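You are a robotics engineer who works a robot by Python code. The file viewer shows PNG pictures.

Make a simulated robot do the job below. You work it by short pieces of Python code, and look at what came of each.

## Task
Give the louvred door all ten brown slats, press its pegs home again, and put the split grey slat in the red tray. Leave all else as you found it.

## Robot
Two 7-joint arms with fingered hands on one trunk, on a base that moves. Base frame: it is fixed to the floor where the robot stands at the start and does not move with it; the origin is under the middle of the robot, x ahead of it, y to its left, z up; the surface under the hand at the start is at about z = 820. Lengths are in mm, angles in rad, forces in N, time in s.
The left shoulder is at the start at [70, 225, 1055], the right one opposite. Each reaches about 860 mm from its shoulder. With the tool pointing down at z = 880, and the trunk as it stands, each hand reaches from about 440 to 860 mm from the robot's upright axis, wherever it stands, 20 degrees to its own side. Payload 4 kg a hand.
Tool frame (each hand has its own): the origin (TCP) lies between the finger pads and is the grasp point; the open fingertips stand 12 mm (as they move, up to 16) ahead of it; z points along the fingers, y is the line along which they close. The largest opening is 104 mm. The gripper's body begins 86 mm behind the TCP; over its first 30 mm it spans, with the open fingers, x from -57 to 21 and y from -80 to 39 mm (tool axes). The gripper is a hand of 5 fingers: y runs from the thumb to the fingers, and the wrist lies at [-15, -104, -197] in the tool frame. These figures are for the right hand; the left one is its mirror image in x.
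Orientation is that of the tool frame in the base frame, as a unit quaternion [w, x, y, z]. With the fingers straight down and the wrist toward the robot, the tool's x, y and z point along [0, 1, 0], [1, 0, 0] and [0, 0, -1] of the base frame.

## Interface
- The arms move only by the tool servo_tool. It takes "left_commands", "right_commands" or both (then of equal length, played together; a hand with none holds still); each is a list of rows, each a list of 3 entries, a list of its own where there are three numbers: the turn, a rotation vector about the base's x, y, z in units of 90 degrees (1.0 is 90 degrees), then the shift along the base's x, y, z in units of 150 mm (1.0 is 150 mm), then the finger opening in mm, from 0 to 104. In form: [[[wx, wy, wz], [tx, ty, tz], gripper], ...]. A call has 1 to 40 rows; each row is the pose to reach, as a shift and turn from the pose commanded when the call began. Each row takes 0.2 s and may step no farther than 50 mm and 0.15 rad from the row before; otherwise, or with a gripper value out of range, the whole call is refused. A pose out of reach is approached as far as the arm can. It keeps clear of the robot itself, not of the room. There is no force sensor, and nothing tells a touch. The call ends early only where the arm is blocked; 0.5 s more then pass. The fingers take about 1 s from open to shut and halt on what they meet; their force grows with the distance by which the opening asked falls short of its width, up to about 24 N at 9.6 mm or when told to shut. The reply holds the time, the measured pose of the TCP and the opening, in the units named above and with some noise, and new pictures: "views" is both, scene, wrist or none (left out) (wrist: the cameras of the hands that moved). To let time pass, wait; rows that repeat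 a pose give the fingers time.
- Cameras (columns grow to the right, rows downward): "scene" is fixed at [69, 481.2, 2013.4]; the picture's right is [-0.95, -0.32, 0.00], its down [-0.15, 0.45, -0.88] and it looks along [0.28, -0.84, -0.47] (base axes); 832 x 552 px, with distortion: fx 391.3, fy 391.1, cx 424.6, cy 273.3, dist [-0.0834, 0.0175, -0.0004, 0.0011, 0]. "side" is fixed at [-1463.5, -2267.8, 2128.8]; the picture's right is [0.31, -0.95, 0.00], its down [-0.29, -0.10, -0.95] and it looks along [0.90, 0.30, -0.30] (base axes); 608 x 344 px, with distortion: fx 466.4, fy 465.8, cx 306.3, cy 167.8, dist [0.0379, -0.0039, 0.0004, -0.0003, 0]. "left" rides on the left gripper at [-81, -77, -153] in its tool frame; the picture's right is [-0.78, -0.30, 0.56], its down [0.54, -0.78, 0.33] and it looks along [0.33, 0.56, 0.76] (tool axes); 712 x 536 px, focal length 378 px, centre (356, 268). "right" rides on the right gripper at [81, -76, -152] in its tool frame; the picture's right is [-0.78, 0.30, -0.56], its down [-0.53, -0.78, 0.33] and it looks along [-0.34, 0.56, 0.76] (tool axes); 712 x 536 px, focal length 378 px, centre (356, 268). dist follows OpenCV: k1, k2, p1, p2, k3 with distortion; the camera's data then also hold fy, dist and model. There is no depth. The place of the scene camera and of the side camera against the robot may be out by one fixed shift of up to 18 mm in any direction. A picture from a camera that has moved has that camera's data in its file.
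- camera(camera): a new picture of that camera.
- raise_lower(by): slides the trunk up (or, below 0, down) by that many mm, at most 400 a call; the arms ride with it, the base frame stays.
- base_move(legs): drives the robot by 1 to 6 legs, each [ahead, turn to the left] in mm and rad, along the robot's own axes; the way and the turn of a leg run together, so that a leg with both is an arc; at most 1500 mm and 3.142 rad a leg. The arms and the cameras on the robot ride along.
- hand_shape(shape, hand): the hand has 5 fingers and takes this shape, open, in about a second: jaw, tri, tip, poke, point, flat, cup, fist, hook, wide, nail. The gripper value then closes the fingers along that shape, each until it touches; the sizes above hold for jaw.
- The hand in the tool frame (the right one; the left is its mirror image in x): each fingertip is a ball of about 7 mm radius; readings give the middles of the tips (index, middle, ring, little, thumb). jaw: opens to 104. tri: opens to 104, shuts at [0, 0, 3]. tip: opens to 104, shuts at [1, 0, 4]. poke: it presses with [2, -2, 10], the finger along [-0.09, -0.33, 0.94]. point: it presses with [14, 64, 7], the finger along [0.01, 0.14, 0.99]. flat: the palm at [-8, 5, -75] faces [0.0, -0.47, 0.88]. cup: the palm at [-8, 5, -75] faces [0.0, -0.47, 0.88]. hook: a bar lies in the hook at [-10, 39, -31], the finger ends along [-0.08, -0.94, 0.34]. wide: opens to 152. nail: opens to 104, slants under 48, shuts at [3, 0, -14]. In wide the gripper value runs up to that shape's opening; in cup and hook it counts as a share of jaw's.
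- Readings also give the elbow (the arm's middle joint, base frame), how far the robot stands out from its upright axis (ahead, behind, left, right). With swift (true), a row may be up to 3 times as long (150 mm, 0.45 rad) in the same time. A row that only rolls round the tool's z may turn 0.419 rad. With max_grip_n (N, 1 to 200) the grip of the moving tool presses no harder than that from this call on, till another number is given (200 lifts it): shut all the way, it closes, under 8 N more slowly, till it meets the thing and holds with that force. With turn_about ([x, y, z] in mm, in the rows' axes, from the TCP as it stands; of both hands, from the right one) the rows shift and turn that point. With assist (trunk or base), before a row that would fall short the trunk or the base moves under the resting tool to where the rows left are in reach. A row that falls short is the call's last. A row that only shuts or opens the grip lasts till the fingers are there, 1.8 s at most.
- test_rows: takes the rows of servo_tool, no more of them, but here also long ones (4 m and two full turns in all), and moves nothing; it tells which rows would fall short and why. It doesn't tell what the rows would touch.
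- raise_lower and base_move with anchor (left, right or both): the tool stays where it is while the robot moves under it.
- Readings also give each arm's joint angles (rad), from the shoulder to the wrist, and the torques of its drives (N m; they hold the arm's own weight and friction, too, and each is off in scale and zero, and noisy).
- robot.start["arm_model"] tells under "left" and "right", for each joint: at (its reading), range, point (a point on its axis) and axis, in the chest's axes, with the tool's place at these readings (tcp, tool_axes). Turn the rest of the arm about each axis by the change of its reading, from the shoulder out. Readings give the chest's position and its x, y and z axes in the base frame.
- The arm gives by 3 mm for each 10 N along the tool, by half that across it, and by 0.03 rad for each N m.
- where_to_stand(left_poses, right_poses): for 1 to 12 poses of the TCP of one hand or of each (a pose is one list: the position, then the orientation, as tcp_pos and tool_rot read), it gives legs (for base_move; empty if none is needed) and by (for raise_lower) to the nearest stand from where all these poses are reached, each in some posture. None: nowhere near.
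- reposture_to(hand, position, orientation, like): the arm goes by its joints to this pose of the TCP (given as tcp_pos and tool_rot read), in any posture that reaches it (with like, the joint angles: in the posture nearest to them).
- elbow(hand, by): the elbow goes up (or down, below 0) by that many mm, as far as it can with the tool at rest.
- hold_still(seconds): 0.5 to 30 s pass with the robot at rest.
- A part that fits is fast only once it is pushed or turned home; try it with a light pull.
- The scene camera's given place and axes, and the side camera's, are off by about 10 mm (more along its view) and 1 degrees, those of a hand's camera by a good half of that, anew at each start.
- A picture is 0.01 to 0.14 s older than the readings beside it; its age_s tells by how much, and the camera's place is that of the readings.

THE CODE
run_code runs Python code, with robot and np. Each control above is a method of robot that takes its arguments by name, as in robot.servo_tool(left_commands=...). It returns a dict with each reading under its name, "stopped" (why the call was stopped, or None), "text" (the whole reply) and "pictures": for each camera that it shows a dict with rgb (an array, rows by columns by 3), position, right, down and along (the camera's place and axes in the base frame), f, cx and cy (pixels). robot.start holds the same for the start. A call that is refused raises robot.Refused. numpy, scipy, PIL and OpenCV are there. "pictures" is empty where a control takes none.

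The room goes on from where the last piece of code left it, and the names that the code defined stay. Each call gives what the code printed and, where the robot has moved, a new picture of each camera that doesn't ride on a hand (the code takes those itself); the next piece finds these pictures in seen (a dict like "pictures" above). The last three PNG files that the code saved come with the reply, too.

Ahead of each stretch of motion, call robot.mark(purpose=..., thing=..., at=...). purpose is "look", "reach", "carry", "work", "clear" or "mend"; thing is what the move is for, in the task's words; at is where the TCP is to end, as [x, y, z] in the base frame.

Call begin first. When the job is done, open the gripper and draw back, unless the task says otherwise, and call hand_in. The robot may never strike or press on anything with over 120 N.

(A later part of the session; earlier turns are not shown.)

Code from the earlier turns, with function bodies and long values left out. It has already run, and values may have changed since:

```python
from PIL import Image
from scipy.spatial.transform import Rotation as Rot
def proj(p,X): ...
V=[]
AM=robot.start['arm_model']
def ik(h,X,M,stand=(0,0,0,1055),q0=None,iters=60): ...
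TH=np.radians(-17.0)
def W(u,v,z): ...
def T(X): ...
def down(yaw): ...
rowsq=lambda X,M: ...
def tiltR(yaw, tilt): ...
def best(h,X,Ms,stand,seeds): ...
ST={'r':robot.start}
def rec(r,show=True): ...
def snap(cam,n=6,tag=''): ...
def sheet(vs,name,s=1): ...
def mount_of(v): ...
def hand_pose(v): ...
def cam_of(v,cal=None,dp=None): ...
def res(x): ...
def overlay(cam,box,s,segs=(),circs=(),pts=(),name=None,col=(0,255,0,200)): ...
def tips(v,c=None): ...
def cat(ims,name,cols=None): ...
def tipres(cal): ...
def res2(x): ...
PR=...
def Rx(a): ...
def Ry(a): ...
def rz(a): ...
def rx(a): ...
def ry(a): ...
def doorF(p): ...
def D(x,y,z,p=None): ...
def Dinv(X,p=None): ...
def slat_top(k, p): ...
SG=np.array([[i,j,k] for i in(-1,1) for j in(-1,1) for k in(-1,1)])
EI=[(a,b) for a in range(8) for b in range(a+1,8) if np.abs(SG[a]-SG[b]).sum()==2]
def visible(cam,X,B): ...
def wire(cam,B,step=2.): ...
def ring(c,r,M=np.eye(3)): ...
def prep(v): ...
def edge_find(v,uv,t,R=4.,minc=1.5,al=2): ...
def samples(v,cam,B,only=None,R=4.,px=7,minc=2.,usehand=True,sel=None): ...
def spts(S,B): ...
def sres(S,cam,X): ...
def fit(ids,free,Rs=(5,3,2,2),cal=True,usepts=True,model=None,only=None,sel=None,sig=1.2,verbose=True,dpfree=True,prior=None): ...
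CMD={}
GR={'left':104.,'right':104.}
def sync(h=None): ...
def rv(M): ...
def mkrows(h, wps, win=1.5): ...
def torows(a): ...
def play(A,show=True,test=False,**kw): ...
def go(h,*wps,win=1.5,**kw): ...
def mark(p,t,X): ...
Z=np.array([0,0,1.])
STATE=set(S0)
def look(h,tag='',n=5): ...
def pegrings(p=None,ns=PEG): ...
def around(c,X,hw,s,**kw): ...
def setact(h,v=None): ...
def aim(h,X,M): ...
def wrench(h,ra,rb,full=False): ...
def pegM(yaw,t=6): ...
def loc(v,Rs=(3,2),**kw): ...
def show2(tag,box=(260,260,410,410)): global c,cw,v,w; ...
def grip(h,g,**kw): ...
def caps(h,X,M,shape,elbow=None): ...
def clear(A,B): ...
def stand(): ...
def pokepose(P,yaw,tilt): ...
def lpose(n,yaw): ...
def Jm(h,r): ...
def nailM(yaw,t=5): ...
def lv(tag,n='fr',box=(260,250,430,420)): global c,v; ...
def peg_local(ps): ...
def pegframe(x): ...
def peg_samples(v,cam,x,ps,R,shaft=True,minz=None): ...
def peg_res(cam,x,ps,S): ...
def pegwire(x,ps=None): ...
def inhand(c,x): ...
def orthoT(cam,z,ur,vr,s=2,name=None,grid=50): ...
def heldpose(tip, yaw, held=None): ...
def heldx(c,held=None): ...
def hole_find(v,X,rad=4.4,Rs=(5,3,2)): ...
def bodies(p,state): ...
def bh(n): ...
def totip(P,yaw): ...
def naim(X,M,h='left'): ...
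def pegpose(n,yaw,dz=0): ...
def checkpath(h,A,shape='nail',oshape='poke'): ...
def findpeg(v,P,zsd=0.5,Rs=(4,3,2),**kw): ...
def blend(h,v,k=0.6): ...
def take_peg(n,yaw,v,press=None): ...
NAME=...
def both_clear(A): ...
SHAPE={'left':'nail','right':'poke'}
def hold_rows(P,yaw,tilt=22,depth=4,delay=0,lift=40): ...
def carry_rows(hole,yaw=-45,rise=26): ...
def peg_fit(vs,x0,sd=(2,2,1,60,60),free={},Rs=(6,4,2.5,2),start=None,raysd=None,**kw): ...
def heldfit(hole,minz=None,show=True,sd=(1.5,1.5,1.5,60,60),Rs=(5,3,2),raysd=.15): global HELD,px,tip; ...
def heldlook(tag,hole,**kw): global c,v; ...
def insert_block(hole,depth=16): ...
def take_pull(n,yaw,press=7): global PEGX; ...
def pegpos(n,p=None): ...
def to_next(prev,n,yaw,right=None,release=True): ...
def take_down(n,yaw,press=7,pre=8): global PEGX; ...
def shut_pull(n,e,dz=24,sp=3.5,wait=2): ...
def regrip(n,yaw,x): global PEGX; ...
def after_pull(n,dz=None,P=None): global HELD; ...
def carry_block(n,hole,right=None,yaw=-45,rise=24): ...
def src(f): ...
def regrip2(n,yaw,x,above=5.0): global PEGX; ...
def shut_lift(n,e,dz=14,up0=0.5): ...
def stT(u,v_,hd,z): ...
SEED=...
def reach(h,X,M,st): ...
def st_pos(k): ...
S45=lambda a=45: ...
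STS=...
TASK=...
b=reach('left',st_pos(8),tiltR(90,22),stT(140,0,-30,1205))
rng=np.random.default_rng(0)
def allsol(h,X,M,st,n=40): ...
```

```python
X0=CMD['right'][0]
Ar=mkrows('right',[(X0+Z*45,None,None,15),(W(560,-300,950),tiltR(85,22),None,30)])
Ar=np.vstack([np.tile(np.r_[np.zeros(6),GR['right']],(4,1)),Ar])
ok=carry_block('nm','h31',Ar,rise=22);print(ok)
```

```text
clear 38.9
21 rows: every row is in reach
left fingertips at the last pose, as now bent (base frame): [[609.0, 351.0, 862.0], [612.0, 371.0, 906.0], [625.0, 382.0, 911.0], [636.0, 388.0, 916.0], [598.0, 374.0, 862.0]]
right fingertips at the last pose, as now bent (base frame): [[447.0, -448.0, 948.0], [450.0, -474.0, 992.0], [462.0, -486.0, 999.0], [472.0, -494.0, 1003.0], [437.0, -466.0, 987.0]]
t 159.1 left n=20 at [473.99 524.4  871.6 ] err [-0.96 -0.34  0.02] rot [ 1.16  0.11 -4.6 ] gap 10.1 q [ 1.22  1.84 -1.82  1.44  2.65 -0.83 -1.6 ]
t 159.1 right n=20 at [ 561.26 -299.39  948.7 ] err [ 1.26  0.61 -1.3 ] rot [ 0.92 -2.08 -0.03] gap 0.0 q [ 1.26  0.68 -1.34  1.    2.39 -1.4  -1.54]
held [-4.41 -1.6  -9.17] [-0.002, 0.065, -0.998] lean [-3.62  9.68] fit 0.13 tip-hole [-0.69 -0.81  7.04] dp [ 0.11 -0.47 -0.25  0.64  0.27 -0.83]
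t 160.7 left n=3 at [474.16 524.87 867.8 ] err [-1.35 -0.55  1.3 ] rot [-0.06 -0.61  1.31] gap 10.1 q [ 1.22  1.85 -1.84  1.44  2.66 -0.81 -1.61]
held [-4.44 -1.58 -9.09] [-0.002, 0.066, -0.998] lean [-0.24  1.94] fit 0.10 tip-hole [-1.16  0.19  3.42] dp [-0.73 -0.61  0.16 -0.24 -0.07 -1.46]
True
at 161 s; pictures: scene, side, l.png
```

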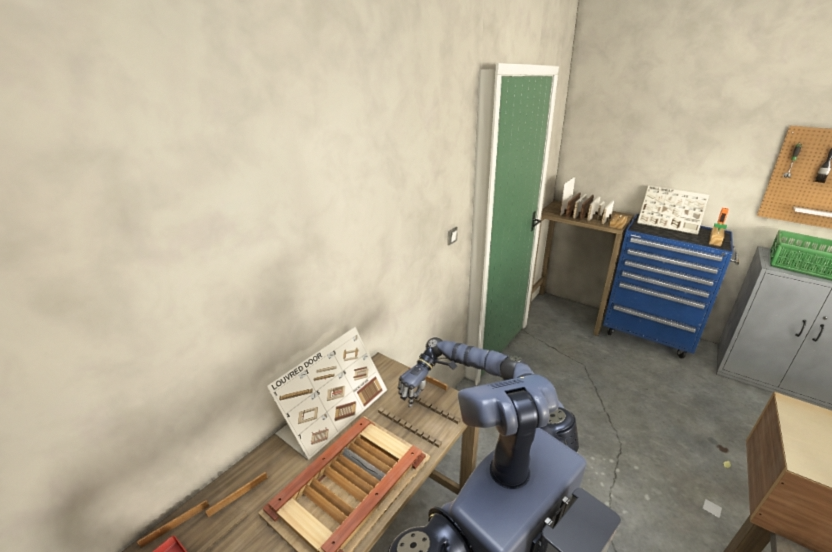

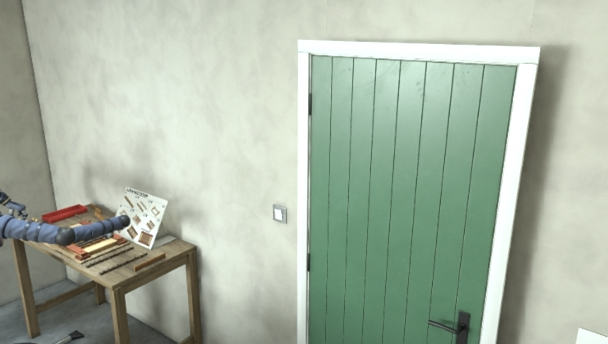

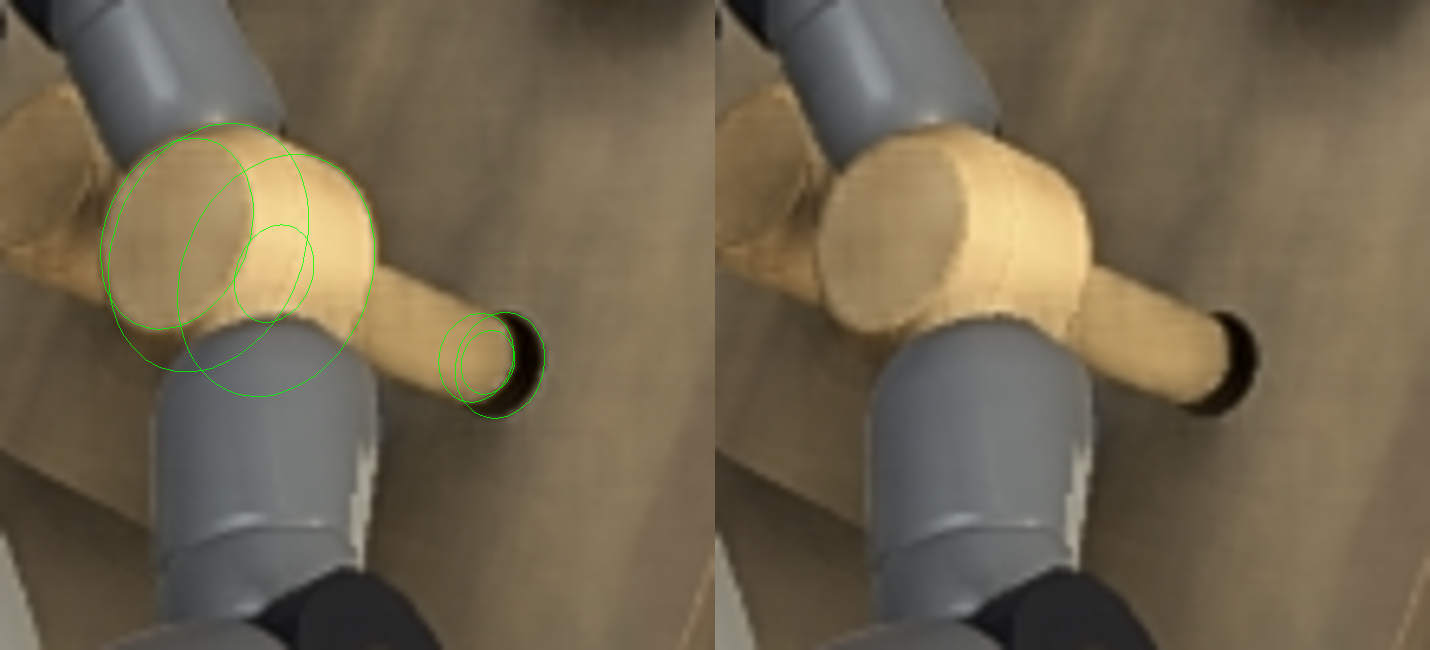

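```python
ok=insert_block('h31');print(ok)
if ok:
    mark('clear',NAME['nm'],CMD['left'][0]+Z*30);grip('left',27,show=False)
    X,M=naim(D(110.2,-3.5,4.5+4),down(0));mark('reach','far red strip',X);X0=CMD['left'][0]
    A={'left':mkrows('left',[(np.r_[X0[:2],890],None,27,20),(np.r_[(X0*0.85+X*0.15)[:2],925],None,30),(X+Z*48,M,48)])}
    r=play(A,test=True)
    if 'every row' in r['text']:
        play(A)
        r=rec(robot.hand_shape(shape='tip',hand='left'));GR['left']=104.;SHAPE['left']='tip';print(r['left_fingertips'])
        v=look('left','over fs');c=loc(v);w=look('right','door from right');cw=loc(w)
        cat([overlay(c,(0,0,712,536),1.3,wire(c,bodies(PR,STATE)),tips(v)),overlay(cw,(0,0,712,536),1.3,[],tips(v))],'l.png')
```

```text
t 162.2 left n=5 at [475.78 523.69 846.6 ] err [-0.86 -1.51 -0.49] rot [ 2.32 -4.    2.76] gap 9.6 q [ 1.29  1.82 -1.94  1.42  2.69 -0.78 -1.66]
held [-4.32 -1.32 -9.31] [0.027, 0.128, -0.991] lean [41.71 49.33] fit 0.12 tip-hole [ -0.46  -0.33 -16.07] dp [ 0.56 -0.92  1.22 -0.73 -0.33 -0.04]
True
17 rows: every row is in reach
left fingertips at the last pose, as now bent (base frame): [[686.0, -213.0, 929.0], [665.0, -195.0, 963.0], [667.0, -179.0, 973.0], [669.0, -168.0, 979.0], [645.0, -200.0, 931.0]]
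t 167.6 left n=17 at [695.16   1.09 917.7 ] err [-2.64  0.88  2.48] rot [6.18 1.13 3.9 ] gap 47.2 q [ 1.18  0.53 -1.27  1.53  0.64 -1.4   1.19]
t 168.5 stopped None
  left T=[695.19   1.   917.6 ] z=[-0.002, 0.007, -1.0] y=[1.0, 0.003, -0.002] gap 92.1
  right T=[ 561.31 -299.58  948.5 ] z=[0.002, 0.375, -0.927] y=[0.086, 0.923, 0.374] gap 0.0
[[-0.3, 58.0, 1.6], [8.7, -3.4, -47.1], [26.1, -7.1, -56.2], [36.7, -9.6, -63.0], [-1.7, -57.8, 2.3]]

89 left over fs (1041, 0.23) [-0.52  0.07  0.24  0.32 -0.76 -2.24]

90 right door from right (698, 0.24) [ 0.3  -0.74  0.09  0.33 -0.57 -0.29]
at 171 s; pictures: scene, side, l.png
```

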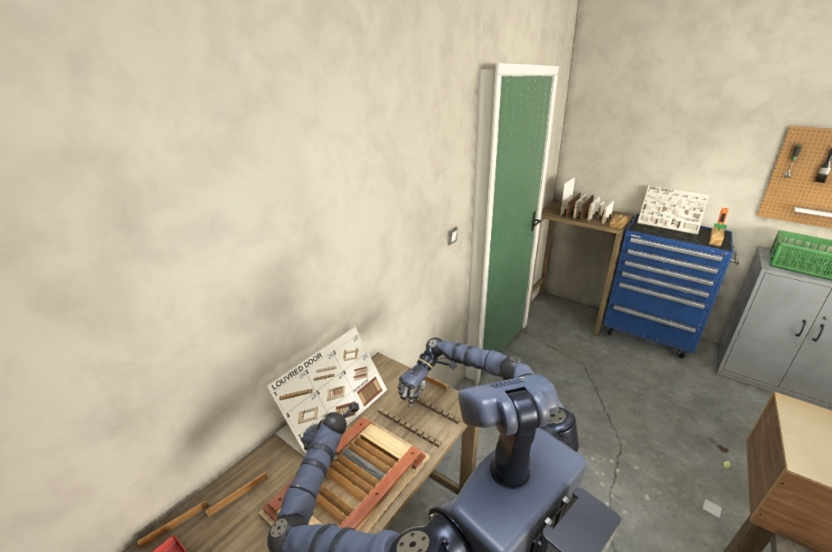

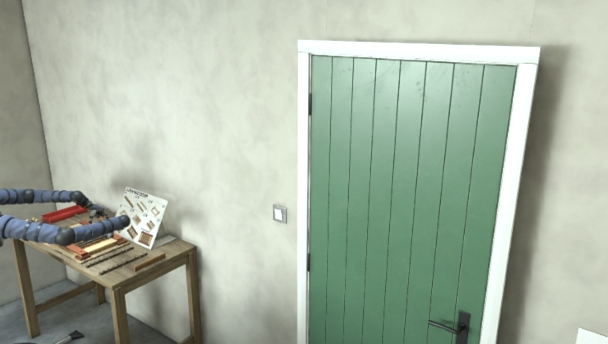

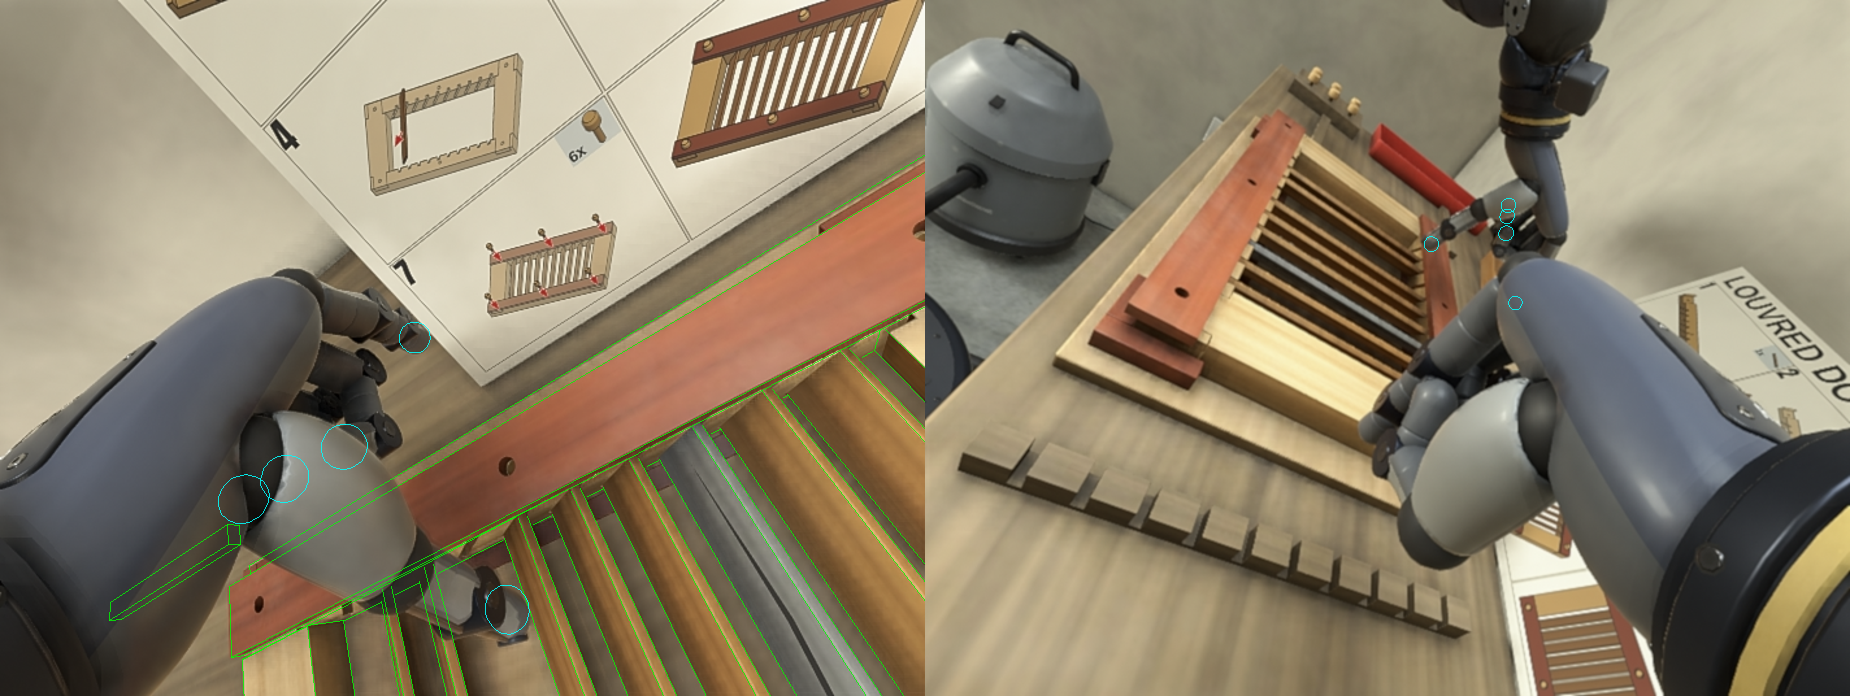

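```python
PIN=np.array([-1.,0,3.5])
blend('left',v,0.7)
M=down(0);Xc,Mc=aim('left',D(110.2,-3.5,4.8)-M@PIN,M)
go('left',(Xc+Z*14,Mc,56,22),(Xc,Mc,54,7),win=1)
v=look('left','at fs');c=loc(v);w=look('right','see left at fs');cw=loc(w)
print('tips',[Dinv(t[0]) for t in (tips(v)[0],tips(v)[4])],v['r']['left_fingertips'])
cat([overlay(c,(220,220,480,480),3,[],tips(v)),around(cw,c['X'],70,5.5,circs=[])],'l.png')
```

```text
t 174.6 left n=6 at [698.71   0.09 866.  ] err [-0.84  0.35  0.43] rot [ 2.45 -5.17  4.35] gap 53.4 q [ 1.1   0.51 -1.29  1.46  0.56 -1.3   1.21]

91 left at fs (991, 0.35) [-1.01 -0.28  0.79  0.46 -0.77 -1.77]

92 right see left at fs (693, 0.24) [ 0.33 -0.78  0.07  0.27 -0.61 -0.41]
tips [array([145.46,  -3.54,   2.89]), array([75.96, -2.97,  2.65])] [[-0.1, 34.5, 4.0], [8.7, -3.4, -47.1], [25.3, -6.5, -54.5], [35.8, -8.1, -60.8], [0.5, -35.0, 4.0]]
at 175 s; pictures: scene, side, l.png
```

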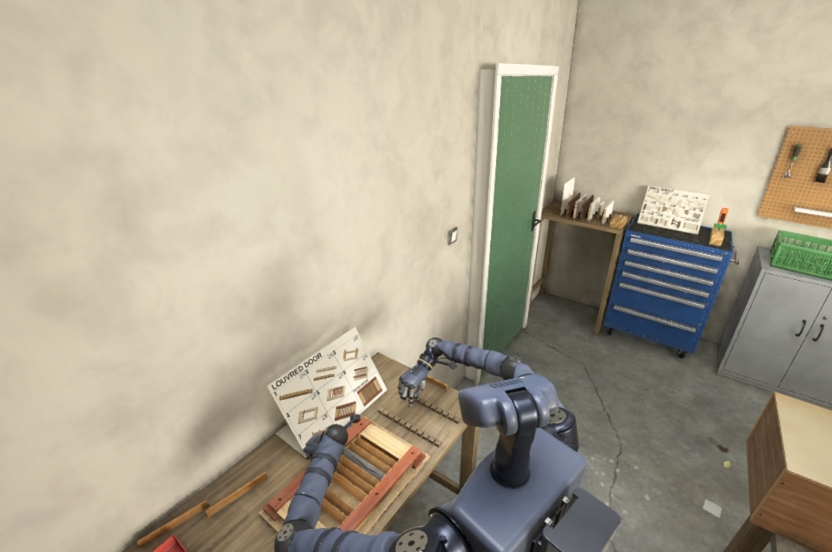

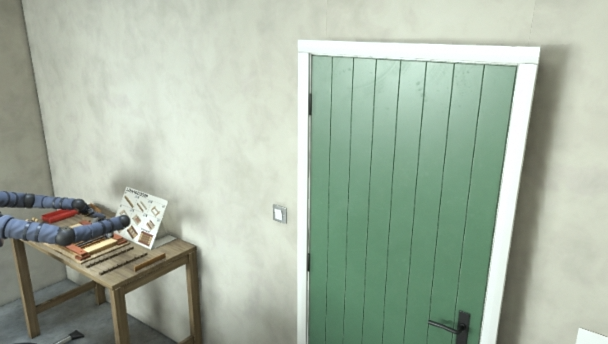

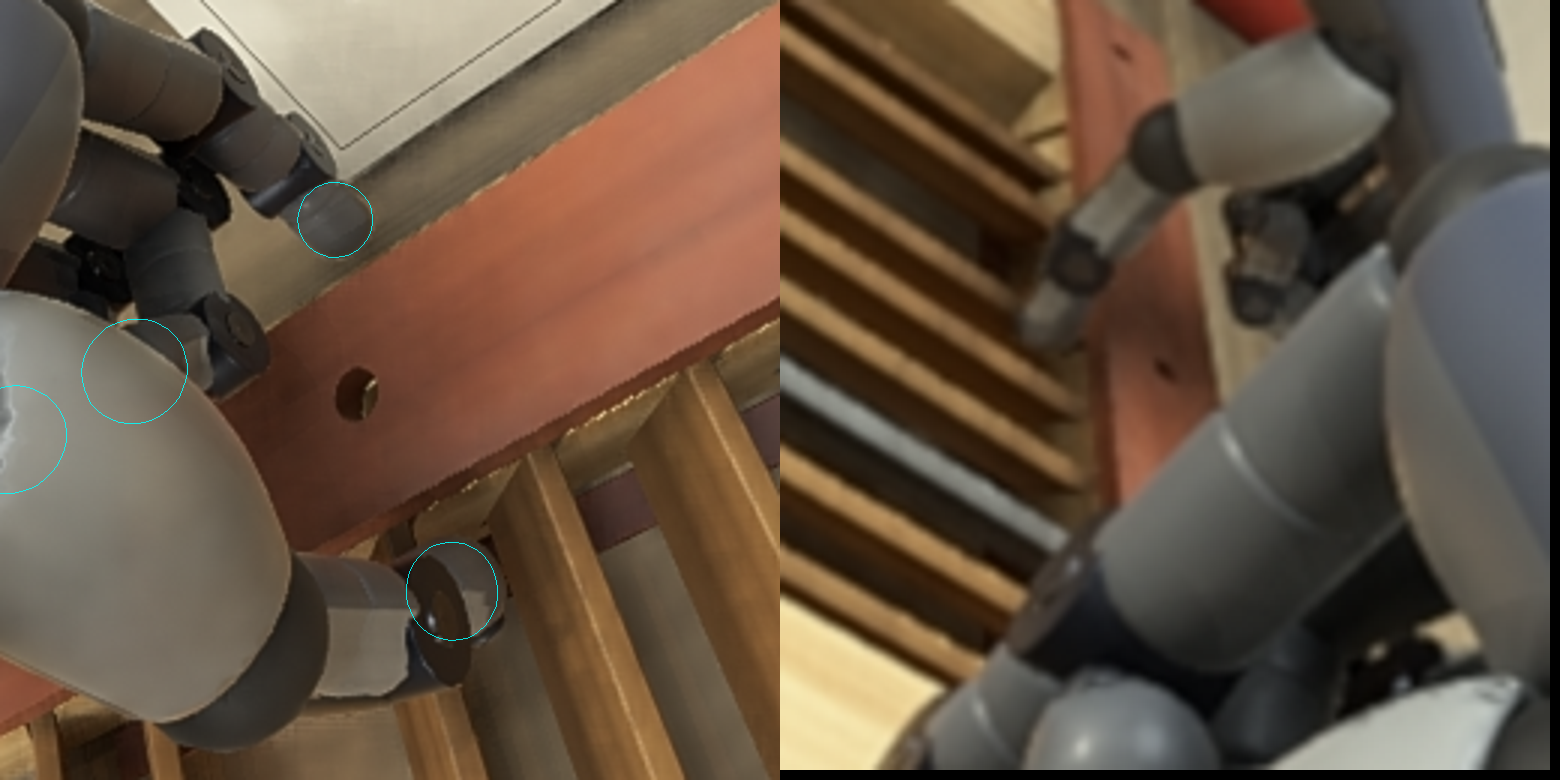

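```python
mark('carry','far red strip',W(630,385,839))
d=Z*1.6-W(0.5,0,0)
A=np.array([np.r_[0,0,0,d,48],np.r_[0,0,0,d,0],np.r_[0,0,0,d,0],np.r_[0,0,0,d+Z*4,0],np.r_[0,0,0,d+Z*12,0],np.r_[0,0,0,d+Z*22,0]])
r=play({'left':A},max_grip_n=16)
STATE.discard('fs')
v=look('left','fs lifted');c=loc(v);w=look('right','see fs lifted');cw=loc(w)
print('tips',[Dinv(t[0]) for t in (tips(v)[0],tips(v)[4])],v['r']['left_fingertips'])
cat([overlay(c,(0,0,712,536),1.3,[],tips(v)),overlay(cw,(0,0,712,536),1.3)],'l.png')
```

```text
t 177.0 left n=6 at [699.4    0.19 889.2 ] err [0.35 0.46 0.03] rot [ 1.26 -6.78  4.36] gap 35.9 q [ 1.14  0.52 -1.29  1.48  0.6  -1.33  1.2 ]

93 left fs lifted (823, 0.26) [-0.13 -0.29  0.26  0.17  0.14  0.48]

94 right see fs lifted (663, 0.23) [ 0.34 -0.85  0.21  0.26 -0.71 -0.53]
tips [array([136.92,  -3.95,  27.16]), array([88.21, -3.29, 28.08])] [[-1.0, 23.8, 3.8], [9.6, -3.4, -58.1], [24.8, -6.5, -63.8], [35.5, -6.8, -69.9], [-0.2, -24.9, 2.7]]
at 177 s; pictures: scene, side, l.png
```

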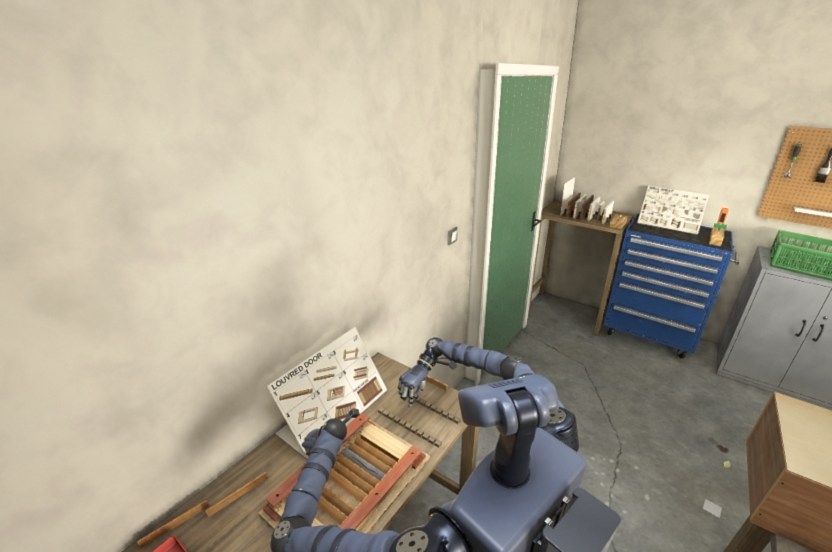

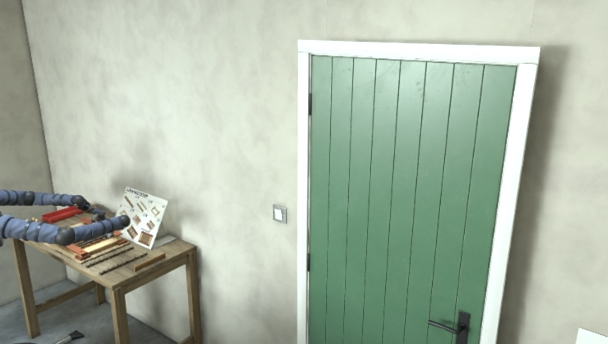

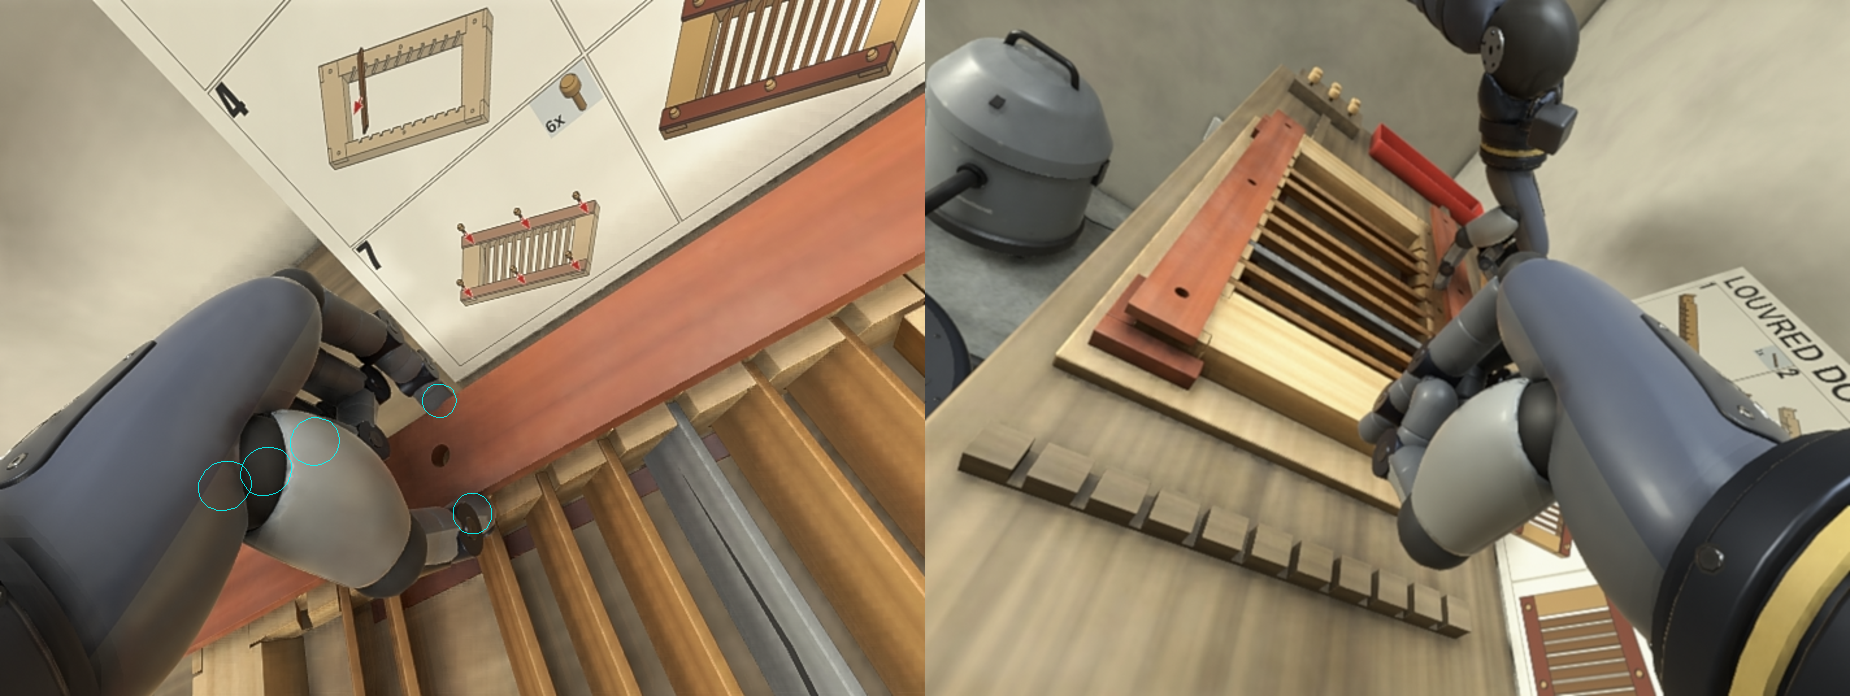

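```python
def boxat(b,x):
    c_,M,h=b;return (c_+M@x[:3],M@Rot.from_rotvec(x[3:6]/1000).as_matrix(),h+(x[6:9] if len(x)>6 else 0))
def boxfit(vs,b,sd=(2,2,2,20,20,20),Rs=(6,4,2,2),sel=None,others=True,usehand=True,show=True,px=5,minc=2.):
    sd=np.array(sd,float);x=np.zeros(len(sd))
    for R in Rs:
        SS=[]
        for v_ in vs:
            cam=cam_of(v_);B=dict(bodies(PR,v_['state'])) if others else {};B['obj']=boxat(b,x)
            S=samples(v_,cam,B,lambda n:n=='obj',R,px=px,minc=minc,usehand=usehand,sel=sel)
            if S is not None and len(S['L']): SS.append((cam,S))
        def res(y,pr=True):
            c_,M,h=boxat(b,y);o=[((proj(cam,c_+(S['L']*h)@M.T)-S['m'])*S['n']).sum(1)*S['w'] for cam,S in SS]
            return np.concatenate(o) if o else np.zeros(0)
        for it in range(6):
            r_=res(x);J=np.array([(res(x+.01*e_)-r_)/.01 for e_ in np.eye(len(x))]).T;w_=1/(1+(r_/max(0.5,R/5))**2)/1.0
            H=J.T@(J*w_[:,None])+np.diag(1/sd**2);x=x-np.linalg.solve(H,J.T@(w_*r_)+x/sd**2)
    r_=res(x)
    if show: print('boxfit',x,'sd',np.sqrt(np.diag(np.linalg.inv(H))),[len(S['L']) for _,S in SS],'med %.2f'%np.median(np.abs(r_)),'in %.2f'%np.mean(np.abs(r_)<0.7))
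    return boxat(b,x)
def boxwire(cam,b,state=None):
    B=dict(bodies(PR,state)) if state is not None else {};B['obj']=b;c_,M,h=b;C=c_+(SG*h)@M.T;segs=[]
    for a,b2 in EI:
        X=np.linspace(C[a],C[b2],max(2,int(np.linalg.norm(C[a]-C[b2])/2)+1));idx=np.where(visible(cam,X,B))[0]
        for g in np.split(idx,np.where(np.diff(idx)>1)[0]+1):
            if len(g)>1: segs.append(X[[g[0],g[-1]]])
    return segs
def relhand(c,b): return (c['M'].T@(b[0]-c['X']),c['M'].T@b[1],b[2])
def absbox(c,hb): return (c['X']+c['M']@hb[0],c['M']@hb[1],hb[2])
def indoor(b): o,R=doorF(PR);return Dinv(b[0]),rv(R.T@b[1])*1000
b0=bodies(PR,{'fs'})['stripf'];c91=cam_of(V[91]);b0=(b0[0]+c['X']-c91['X']-Z*1.6,b0[1],b0[2])
b=boxfit([v,w],b0,sd=(3,1,3,40,30,30),Rs=(9,6,4,2,2));print(indoor(b));HB=relhand(c,b);print(HB)
cat([overlay(c,(0,0,712,536),1.3,boxwire(c,b)),overlay(cw,(330,100,530,300),3.5,boxwire(cw,b))],'l.png')
```

```text
boxfit [  0.49   0.1    0.71 -20.9    1.74  -6.64] sd [0.18 0.99 0.39 3.03 7.52 1.37] [202, 47] med 0.09 in 0.95
(array([112.86,   0.21,  26.93]), array([-20.89,   1.82, -14.9 ]))
(array([ 3.23, -0.25,  3.93]), array([[-0.02,  1.  ,  0.02],
       [ 1.  ,  0.02,  0.01],
       [ 0.01,  0.02, -1.  ]]), array([ 20.09, 209.41,   3.72]))
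at 177 s; pictures: l.png
```

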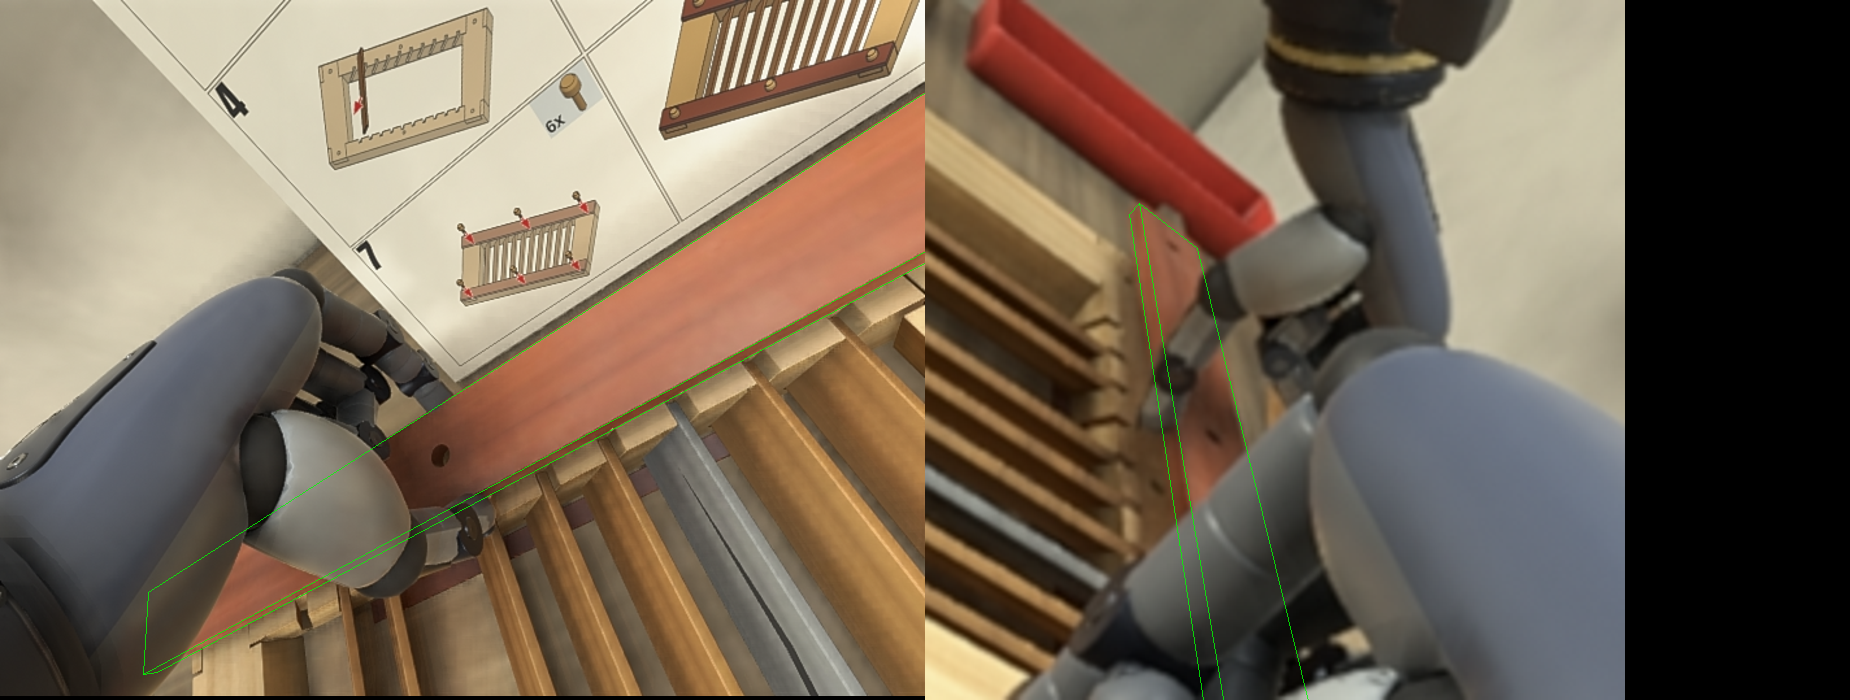

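```python
v=look('left','fs again',3);c=loc(v);b=boxfit([v],absbox(c,HB),sd=(.5,.5,.5,40,10,10),Rs=(6,4,2));print(indoor(b),ST['r']['time'],robot.camera(camera='left').get('time'))
def handfor(P,Mb,HB):
    M=Mb@HB[1].T;return np.array(P)-M@HB[0],M
def strip_to_rest(vr,hover=14):
    Mb=rz(TH-np.pi/2);P=W(630,vr,PR['rz']+3.72)
    M=down(-90);X=P-M@HB[0];X,M=naim(X,M);X0=CMD['left'][0]
    return mkrows('left',[(np.r_[X0[:2],925],None,0,18),(np.r_[(X0*0.1+X*0.9)[:2],915],M,0,36),(X+Z*(hover+12),None,0,22),(X+Z*hover,None,0,10)],2)
A={'left':strip_to_rest(385)};r=play(A,test=True)
if 'every row' in r['text'] and abs(indoor(b)[1][0])<60:
    play(A);v=look('left','fs over rests');c=loc(v);b=boxfit([v],absbox(c,HB),sd=(.5,.5,.5,60,20,10),Rs=(12,8,5,3,2));print(T(b[0]),T(b[1][:,1])*1000)
    cat([overlay(c,(0,0,712,536),1.5,boxwire(c,b))],'l.png')
```

```text
95 left fs again (797, 0.26) [-0.13 -0.29  0.26  0.21  0.13  0.46]
boxfit [-0.03  0.    0.05 -0.74  1.54 -0.34] sd [0.16 0.5  0.38 4.04 6.19 1.67] [202] med 0.08 in 0.97
(array([112.83,   0.21,  26.98]), array([-21.59,   3.37, -15.27])) 177.0 None
20 rows: every row is in reach
left fingertips at the last pose, as now bent (base frame): [[704.0, 162.0, 848.0], [722.0, 185.0, 910.0], [738.0, 184.0, 916.0], [748.0, 180.0, 922.0], [719.0, 209.0, 849.0]]
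t 181.4 left n=20 at [627.32 384.41 853.7 ] err [-0.05 -1.85  1.6 ] rot [-1.56  1.16  4.58] gap 35.3 q [ 0.93  1.13 -1.05  0.92  2.06 -1.42 -1.72]

96 left fs over rests (491, 0.21) [-0.8  -0.81 -0.52  1.79 -0.11 -0.83]
boxfit [ -0.39   0.01   0.02 -22.93  12.39  34.66] sd [0.18 0.5  0.37 3.84 6.54 1.63] [222] med 0.07 in 0.99
[630.44 383.58 849.21] [998.74  20.66 -45.73]
at 181 s; pictures: scene, side, l.png
```

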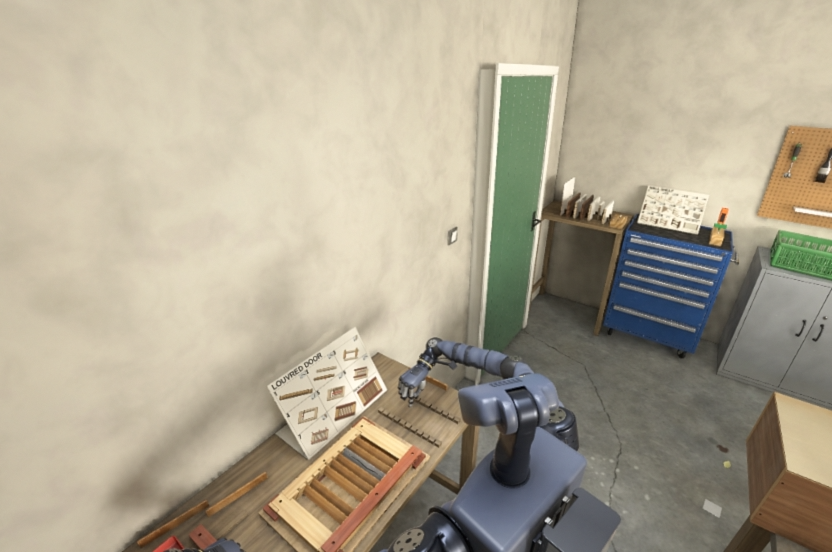

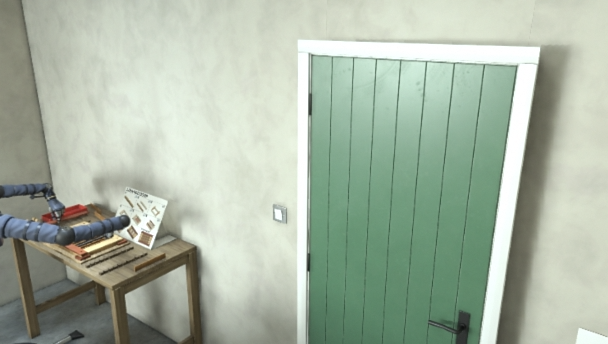

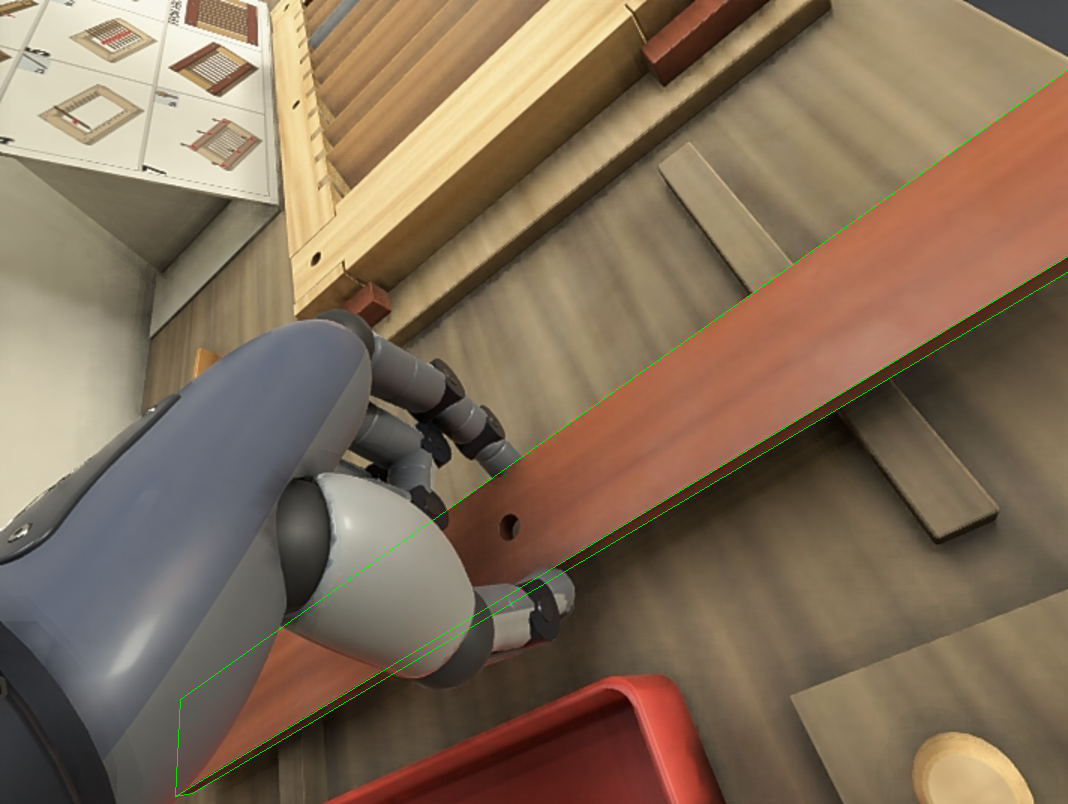

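```python
def set_down_strip(b,name,yaw_fix=True):
    dz=b[0][2]-(PR['rz']+3.72);a=np.arctan2(*T(b[1][:,1])[1::-1]) if yaw_fix else 0
    X0,M0=CMD['left'];M=rz(-a)@M0
    go('left',(X0-Z*(dz-3),M,0,7),(X0-Z*(dz+0.7),M,0,3),win=1)
    mark('clear',name,X0+Z*40);grip('left',55)
set_down_strip(b,'far red strip')
v=look('left','fs on rests');c=loc(v)
RB={}
RB['fs']=boxfit([v],(W(630.4,383.6,834.8),rz(TH-np.pi/2),b[2]),sd=(3,.5,.5,2,2,30),Rs=(9,6,4,2));print(T(RB['fs'][0]))
w=look('right','ns');cw=loc(w,only=lambda n:n!='stripn')
b0=bodies(PR,{'ns'})['stripn'];w['state']=STATE-{'ns'}
bn=boxfit([w],boxat(b0,np.array([-5,0,0,0,0,-30.])),sd=(8,8,.2,1,1,40),Rs=(14,9,6,4,2,2));print(indoor(bn))
cat([overlay(c,(0,0,712,536),1.2,boxwire(c,RB['fs'])),overlay(cw,(100,50,420,330),3,boxwire(cw,bn))],'l.png')
```

```text
t 182.3 left n=4 at [626.95 384.61 838.9 ] err [-0.43 -1.65  1.94] rot [-3.56  0.89  3.21] gap 35.2 q [ 0.92  1.09 -1.05  0.87  2.06 -1.43 -1.78]
t 183.8 left n=1 at [626.45 386.23 837.4 ] err [-0.92 -0.02  0.44] rot [-1.3  -0.81  3.21] gap 54.7 q [ 0.91  1.1  -1.05  0.87  2.06 -1.43 -1.78]

97 left fs on rests (478, 0.22) [-0.37 -1.19  0.4   1.87  0.7  -1.2 ]
boxfit [-0.86  0.    0.38 -0.44  0.39 -8.61] sd [0.13 0.5  0.3  1.77 1.92 0.83] [227] med 0.13 in 0.98
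[630.4  384.46 835.18]

98 right ns (643, 0.27) [ 0.26 -0.75  0.11  0.17 -0.63 -0.36]
boxfit [-1.74  0.37 -0.02 -0.01 -0.   20.91] sd [0.15 0.46 0.2  0.98 1.   1.2 ] [83] med 0.19 in 0.95
(array([-116.57,    0.21,    3.69]), array([ -0.01,  -0.  , -11.16]))
at 184 s; pictures: scene, side, l.png
```

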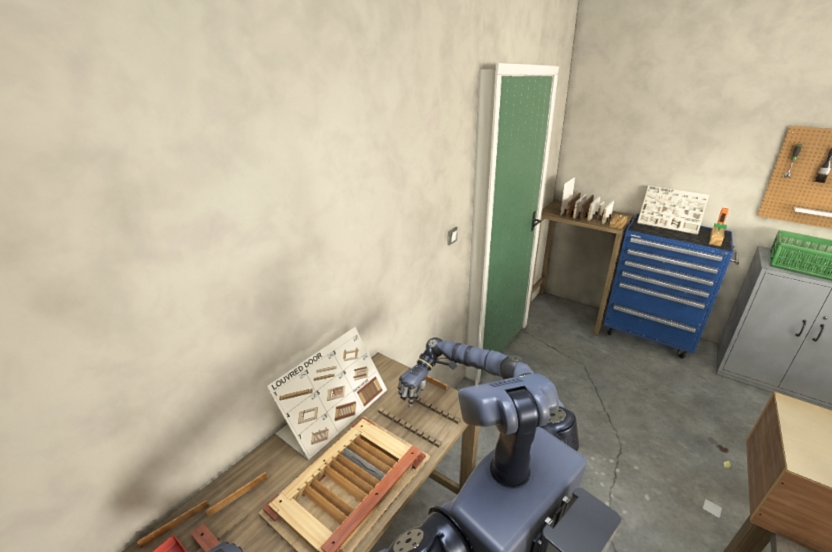

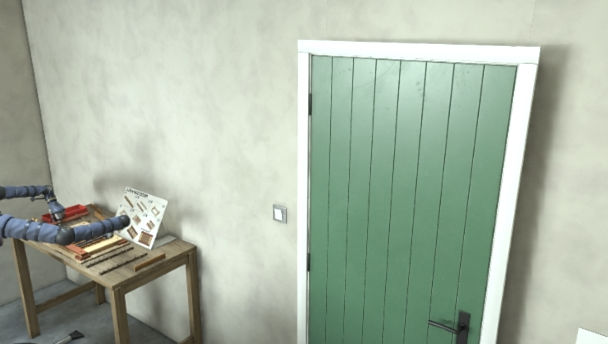

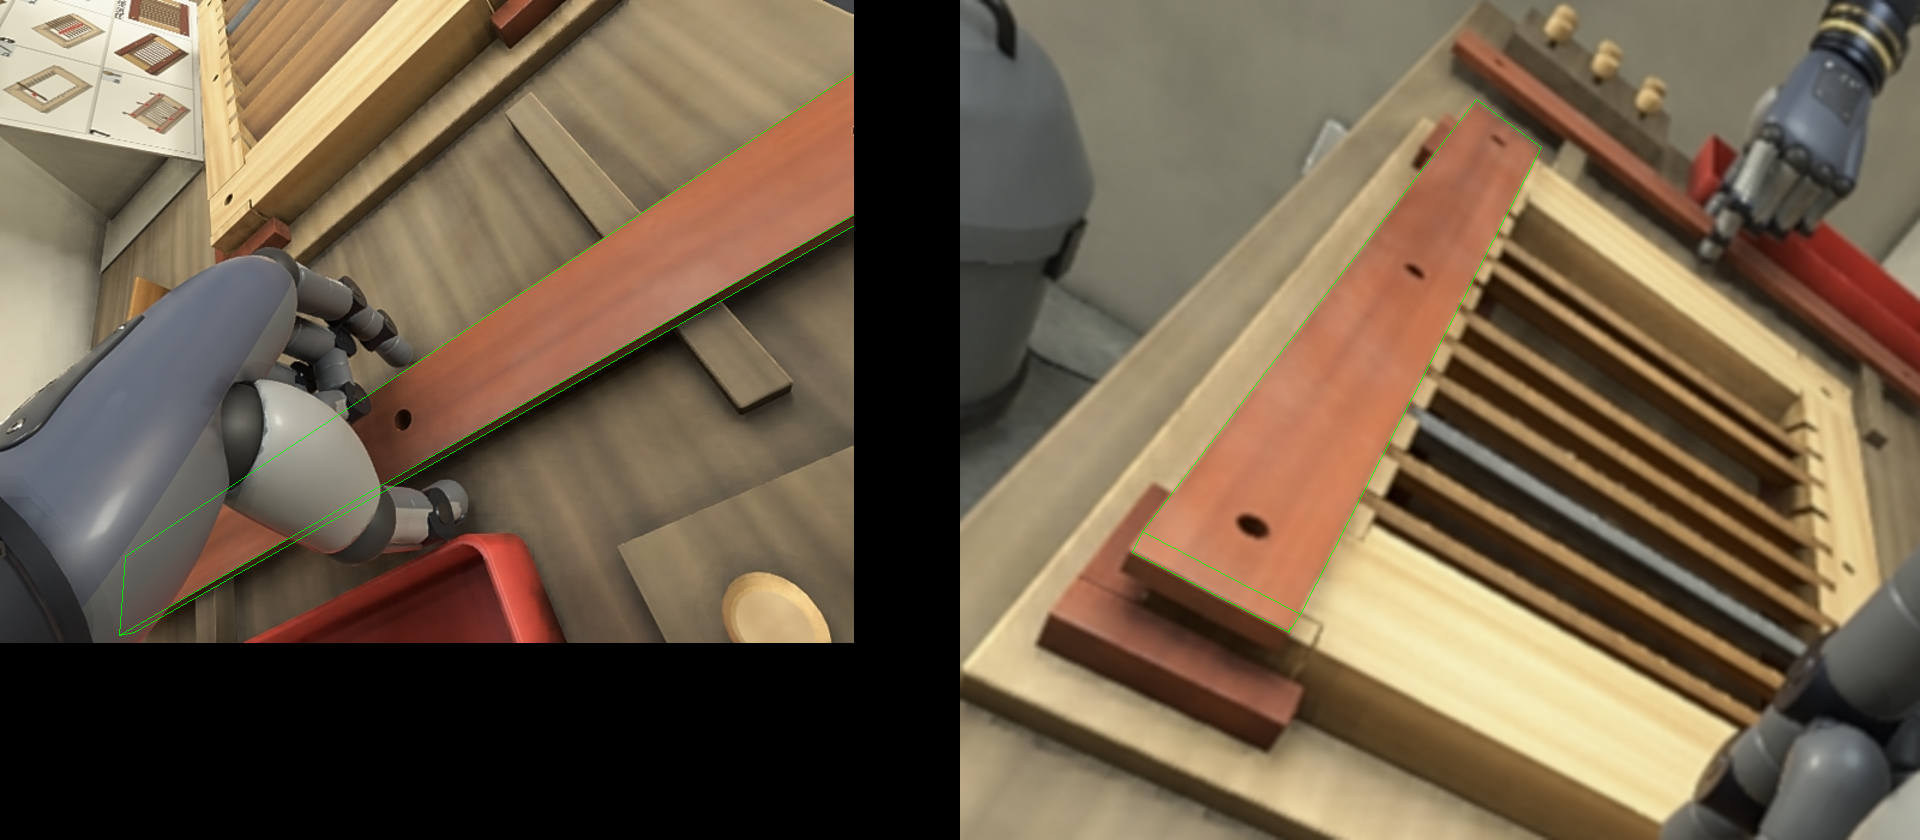

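```python
bn=boxfit([w],boxat(b0,np.array([-6.5,-7,0,0,0,-9.])),sd=(3,3,.2,1,1,20),Rs=(5,4,2,2));print(indoor(bn))
p_,a_=indoor(bn);PR['nsu']=p_[0]+PR['pu'];PR['nsv']=p_[1];PR['nsa']=a_[2];w['state']=set(STATE)
yp=float(np.clip(p_[1],-7,-4))
M=down(0);X,M=naim(D(-110.2,yp,4.8)-M@PIN,M);mark('reach','near red strip',X);X0=CMD['left'][0]
A={'left':mkrows('left',[(np.r_[X0[:2],875],None,56,20),(np.r_[(X0*0.8+X*0.2)[:2],915],None,60),(X+Z*36,M,66),(X+Z*22,None,66,14)],2)}
r=play(A,test=True)
if 'every row' in r['text']:
    play(A);v=look('left','over ns');c=loc(v)
    fit([v['id'],w['id']],{'nsu':3,'nsv':3,'nsa':10},Rs=(4,2),cal=False,usepts=False);c=cam_of(v)
    print('tips',[Dinv(t[0]) for t in (tips(v)[0],tips(v)[4])])
    cat([overlay(c,(0,0,712,536),1.6,wire(c,bodies(PR,STATE)),tips(v))],'l.png')
```

```text
boxfit [-0.31 -0.65 -0.02  0.1   0.01 -0.13] sd [0.15 0.4  0.2  0.99 1.   1.17] [93] med 0.20 in 0.98
(array([-116.67,   -7.86,    3.7 ]), array([  0.1 ,   0.01, -11.2 ]))
19 rows: every row is in reach
left fingertips at the last pose, as now bent (base frame): [[488.0, -153.0, 885.0], [454.0, -133.0, 937.0], [456.0, -117.0, 947.0], [458.0, -105.0, 953.0], [420.0, -133.0, 886.0]]
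t 188.0 left n=19 at [476.28  -4.34 888.8 ] err [-1.11 -2.01 -0.22] rot [2.96 3.51 1.11] gap 64.9 q [ 0.87  0.57 -1.28  2.22  0.37 -1.86  1.54]

99 left over ns (1042, 0.17) [ 0.31 -0.41 -0.24  0.01  1.44 -0.32]
nsu -6.44(0.08), nsv -7.87(0.39), nsa -11.48(0.62)
99 left over ns (1043, 0.17) [ 0.31 -0.4  -0.25  0.06  1.38 -0.45]
98 right ns (726, 0.26) [ 0.29 -0.79  0.16  0.11 -0.55 -0.39]
tips [array([-69.85,  -6.36,  25.59]), array([-150.05,   -7.12,   26.76])]
at 188 s; pictures: scene, side, l.png
```

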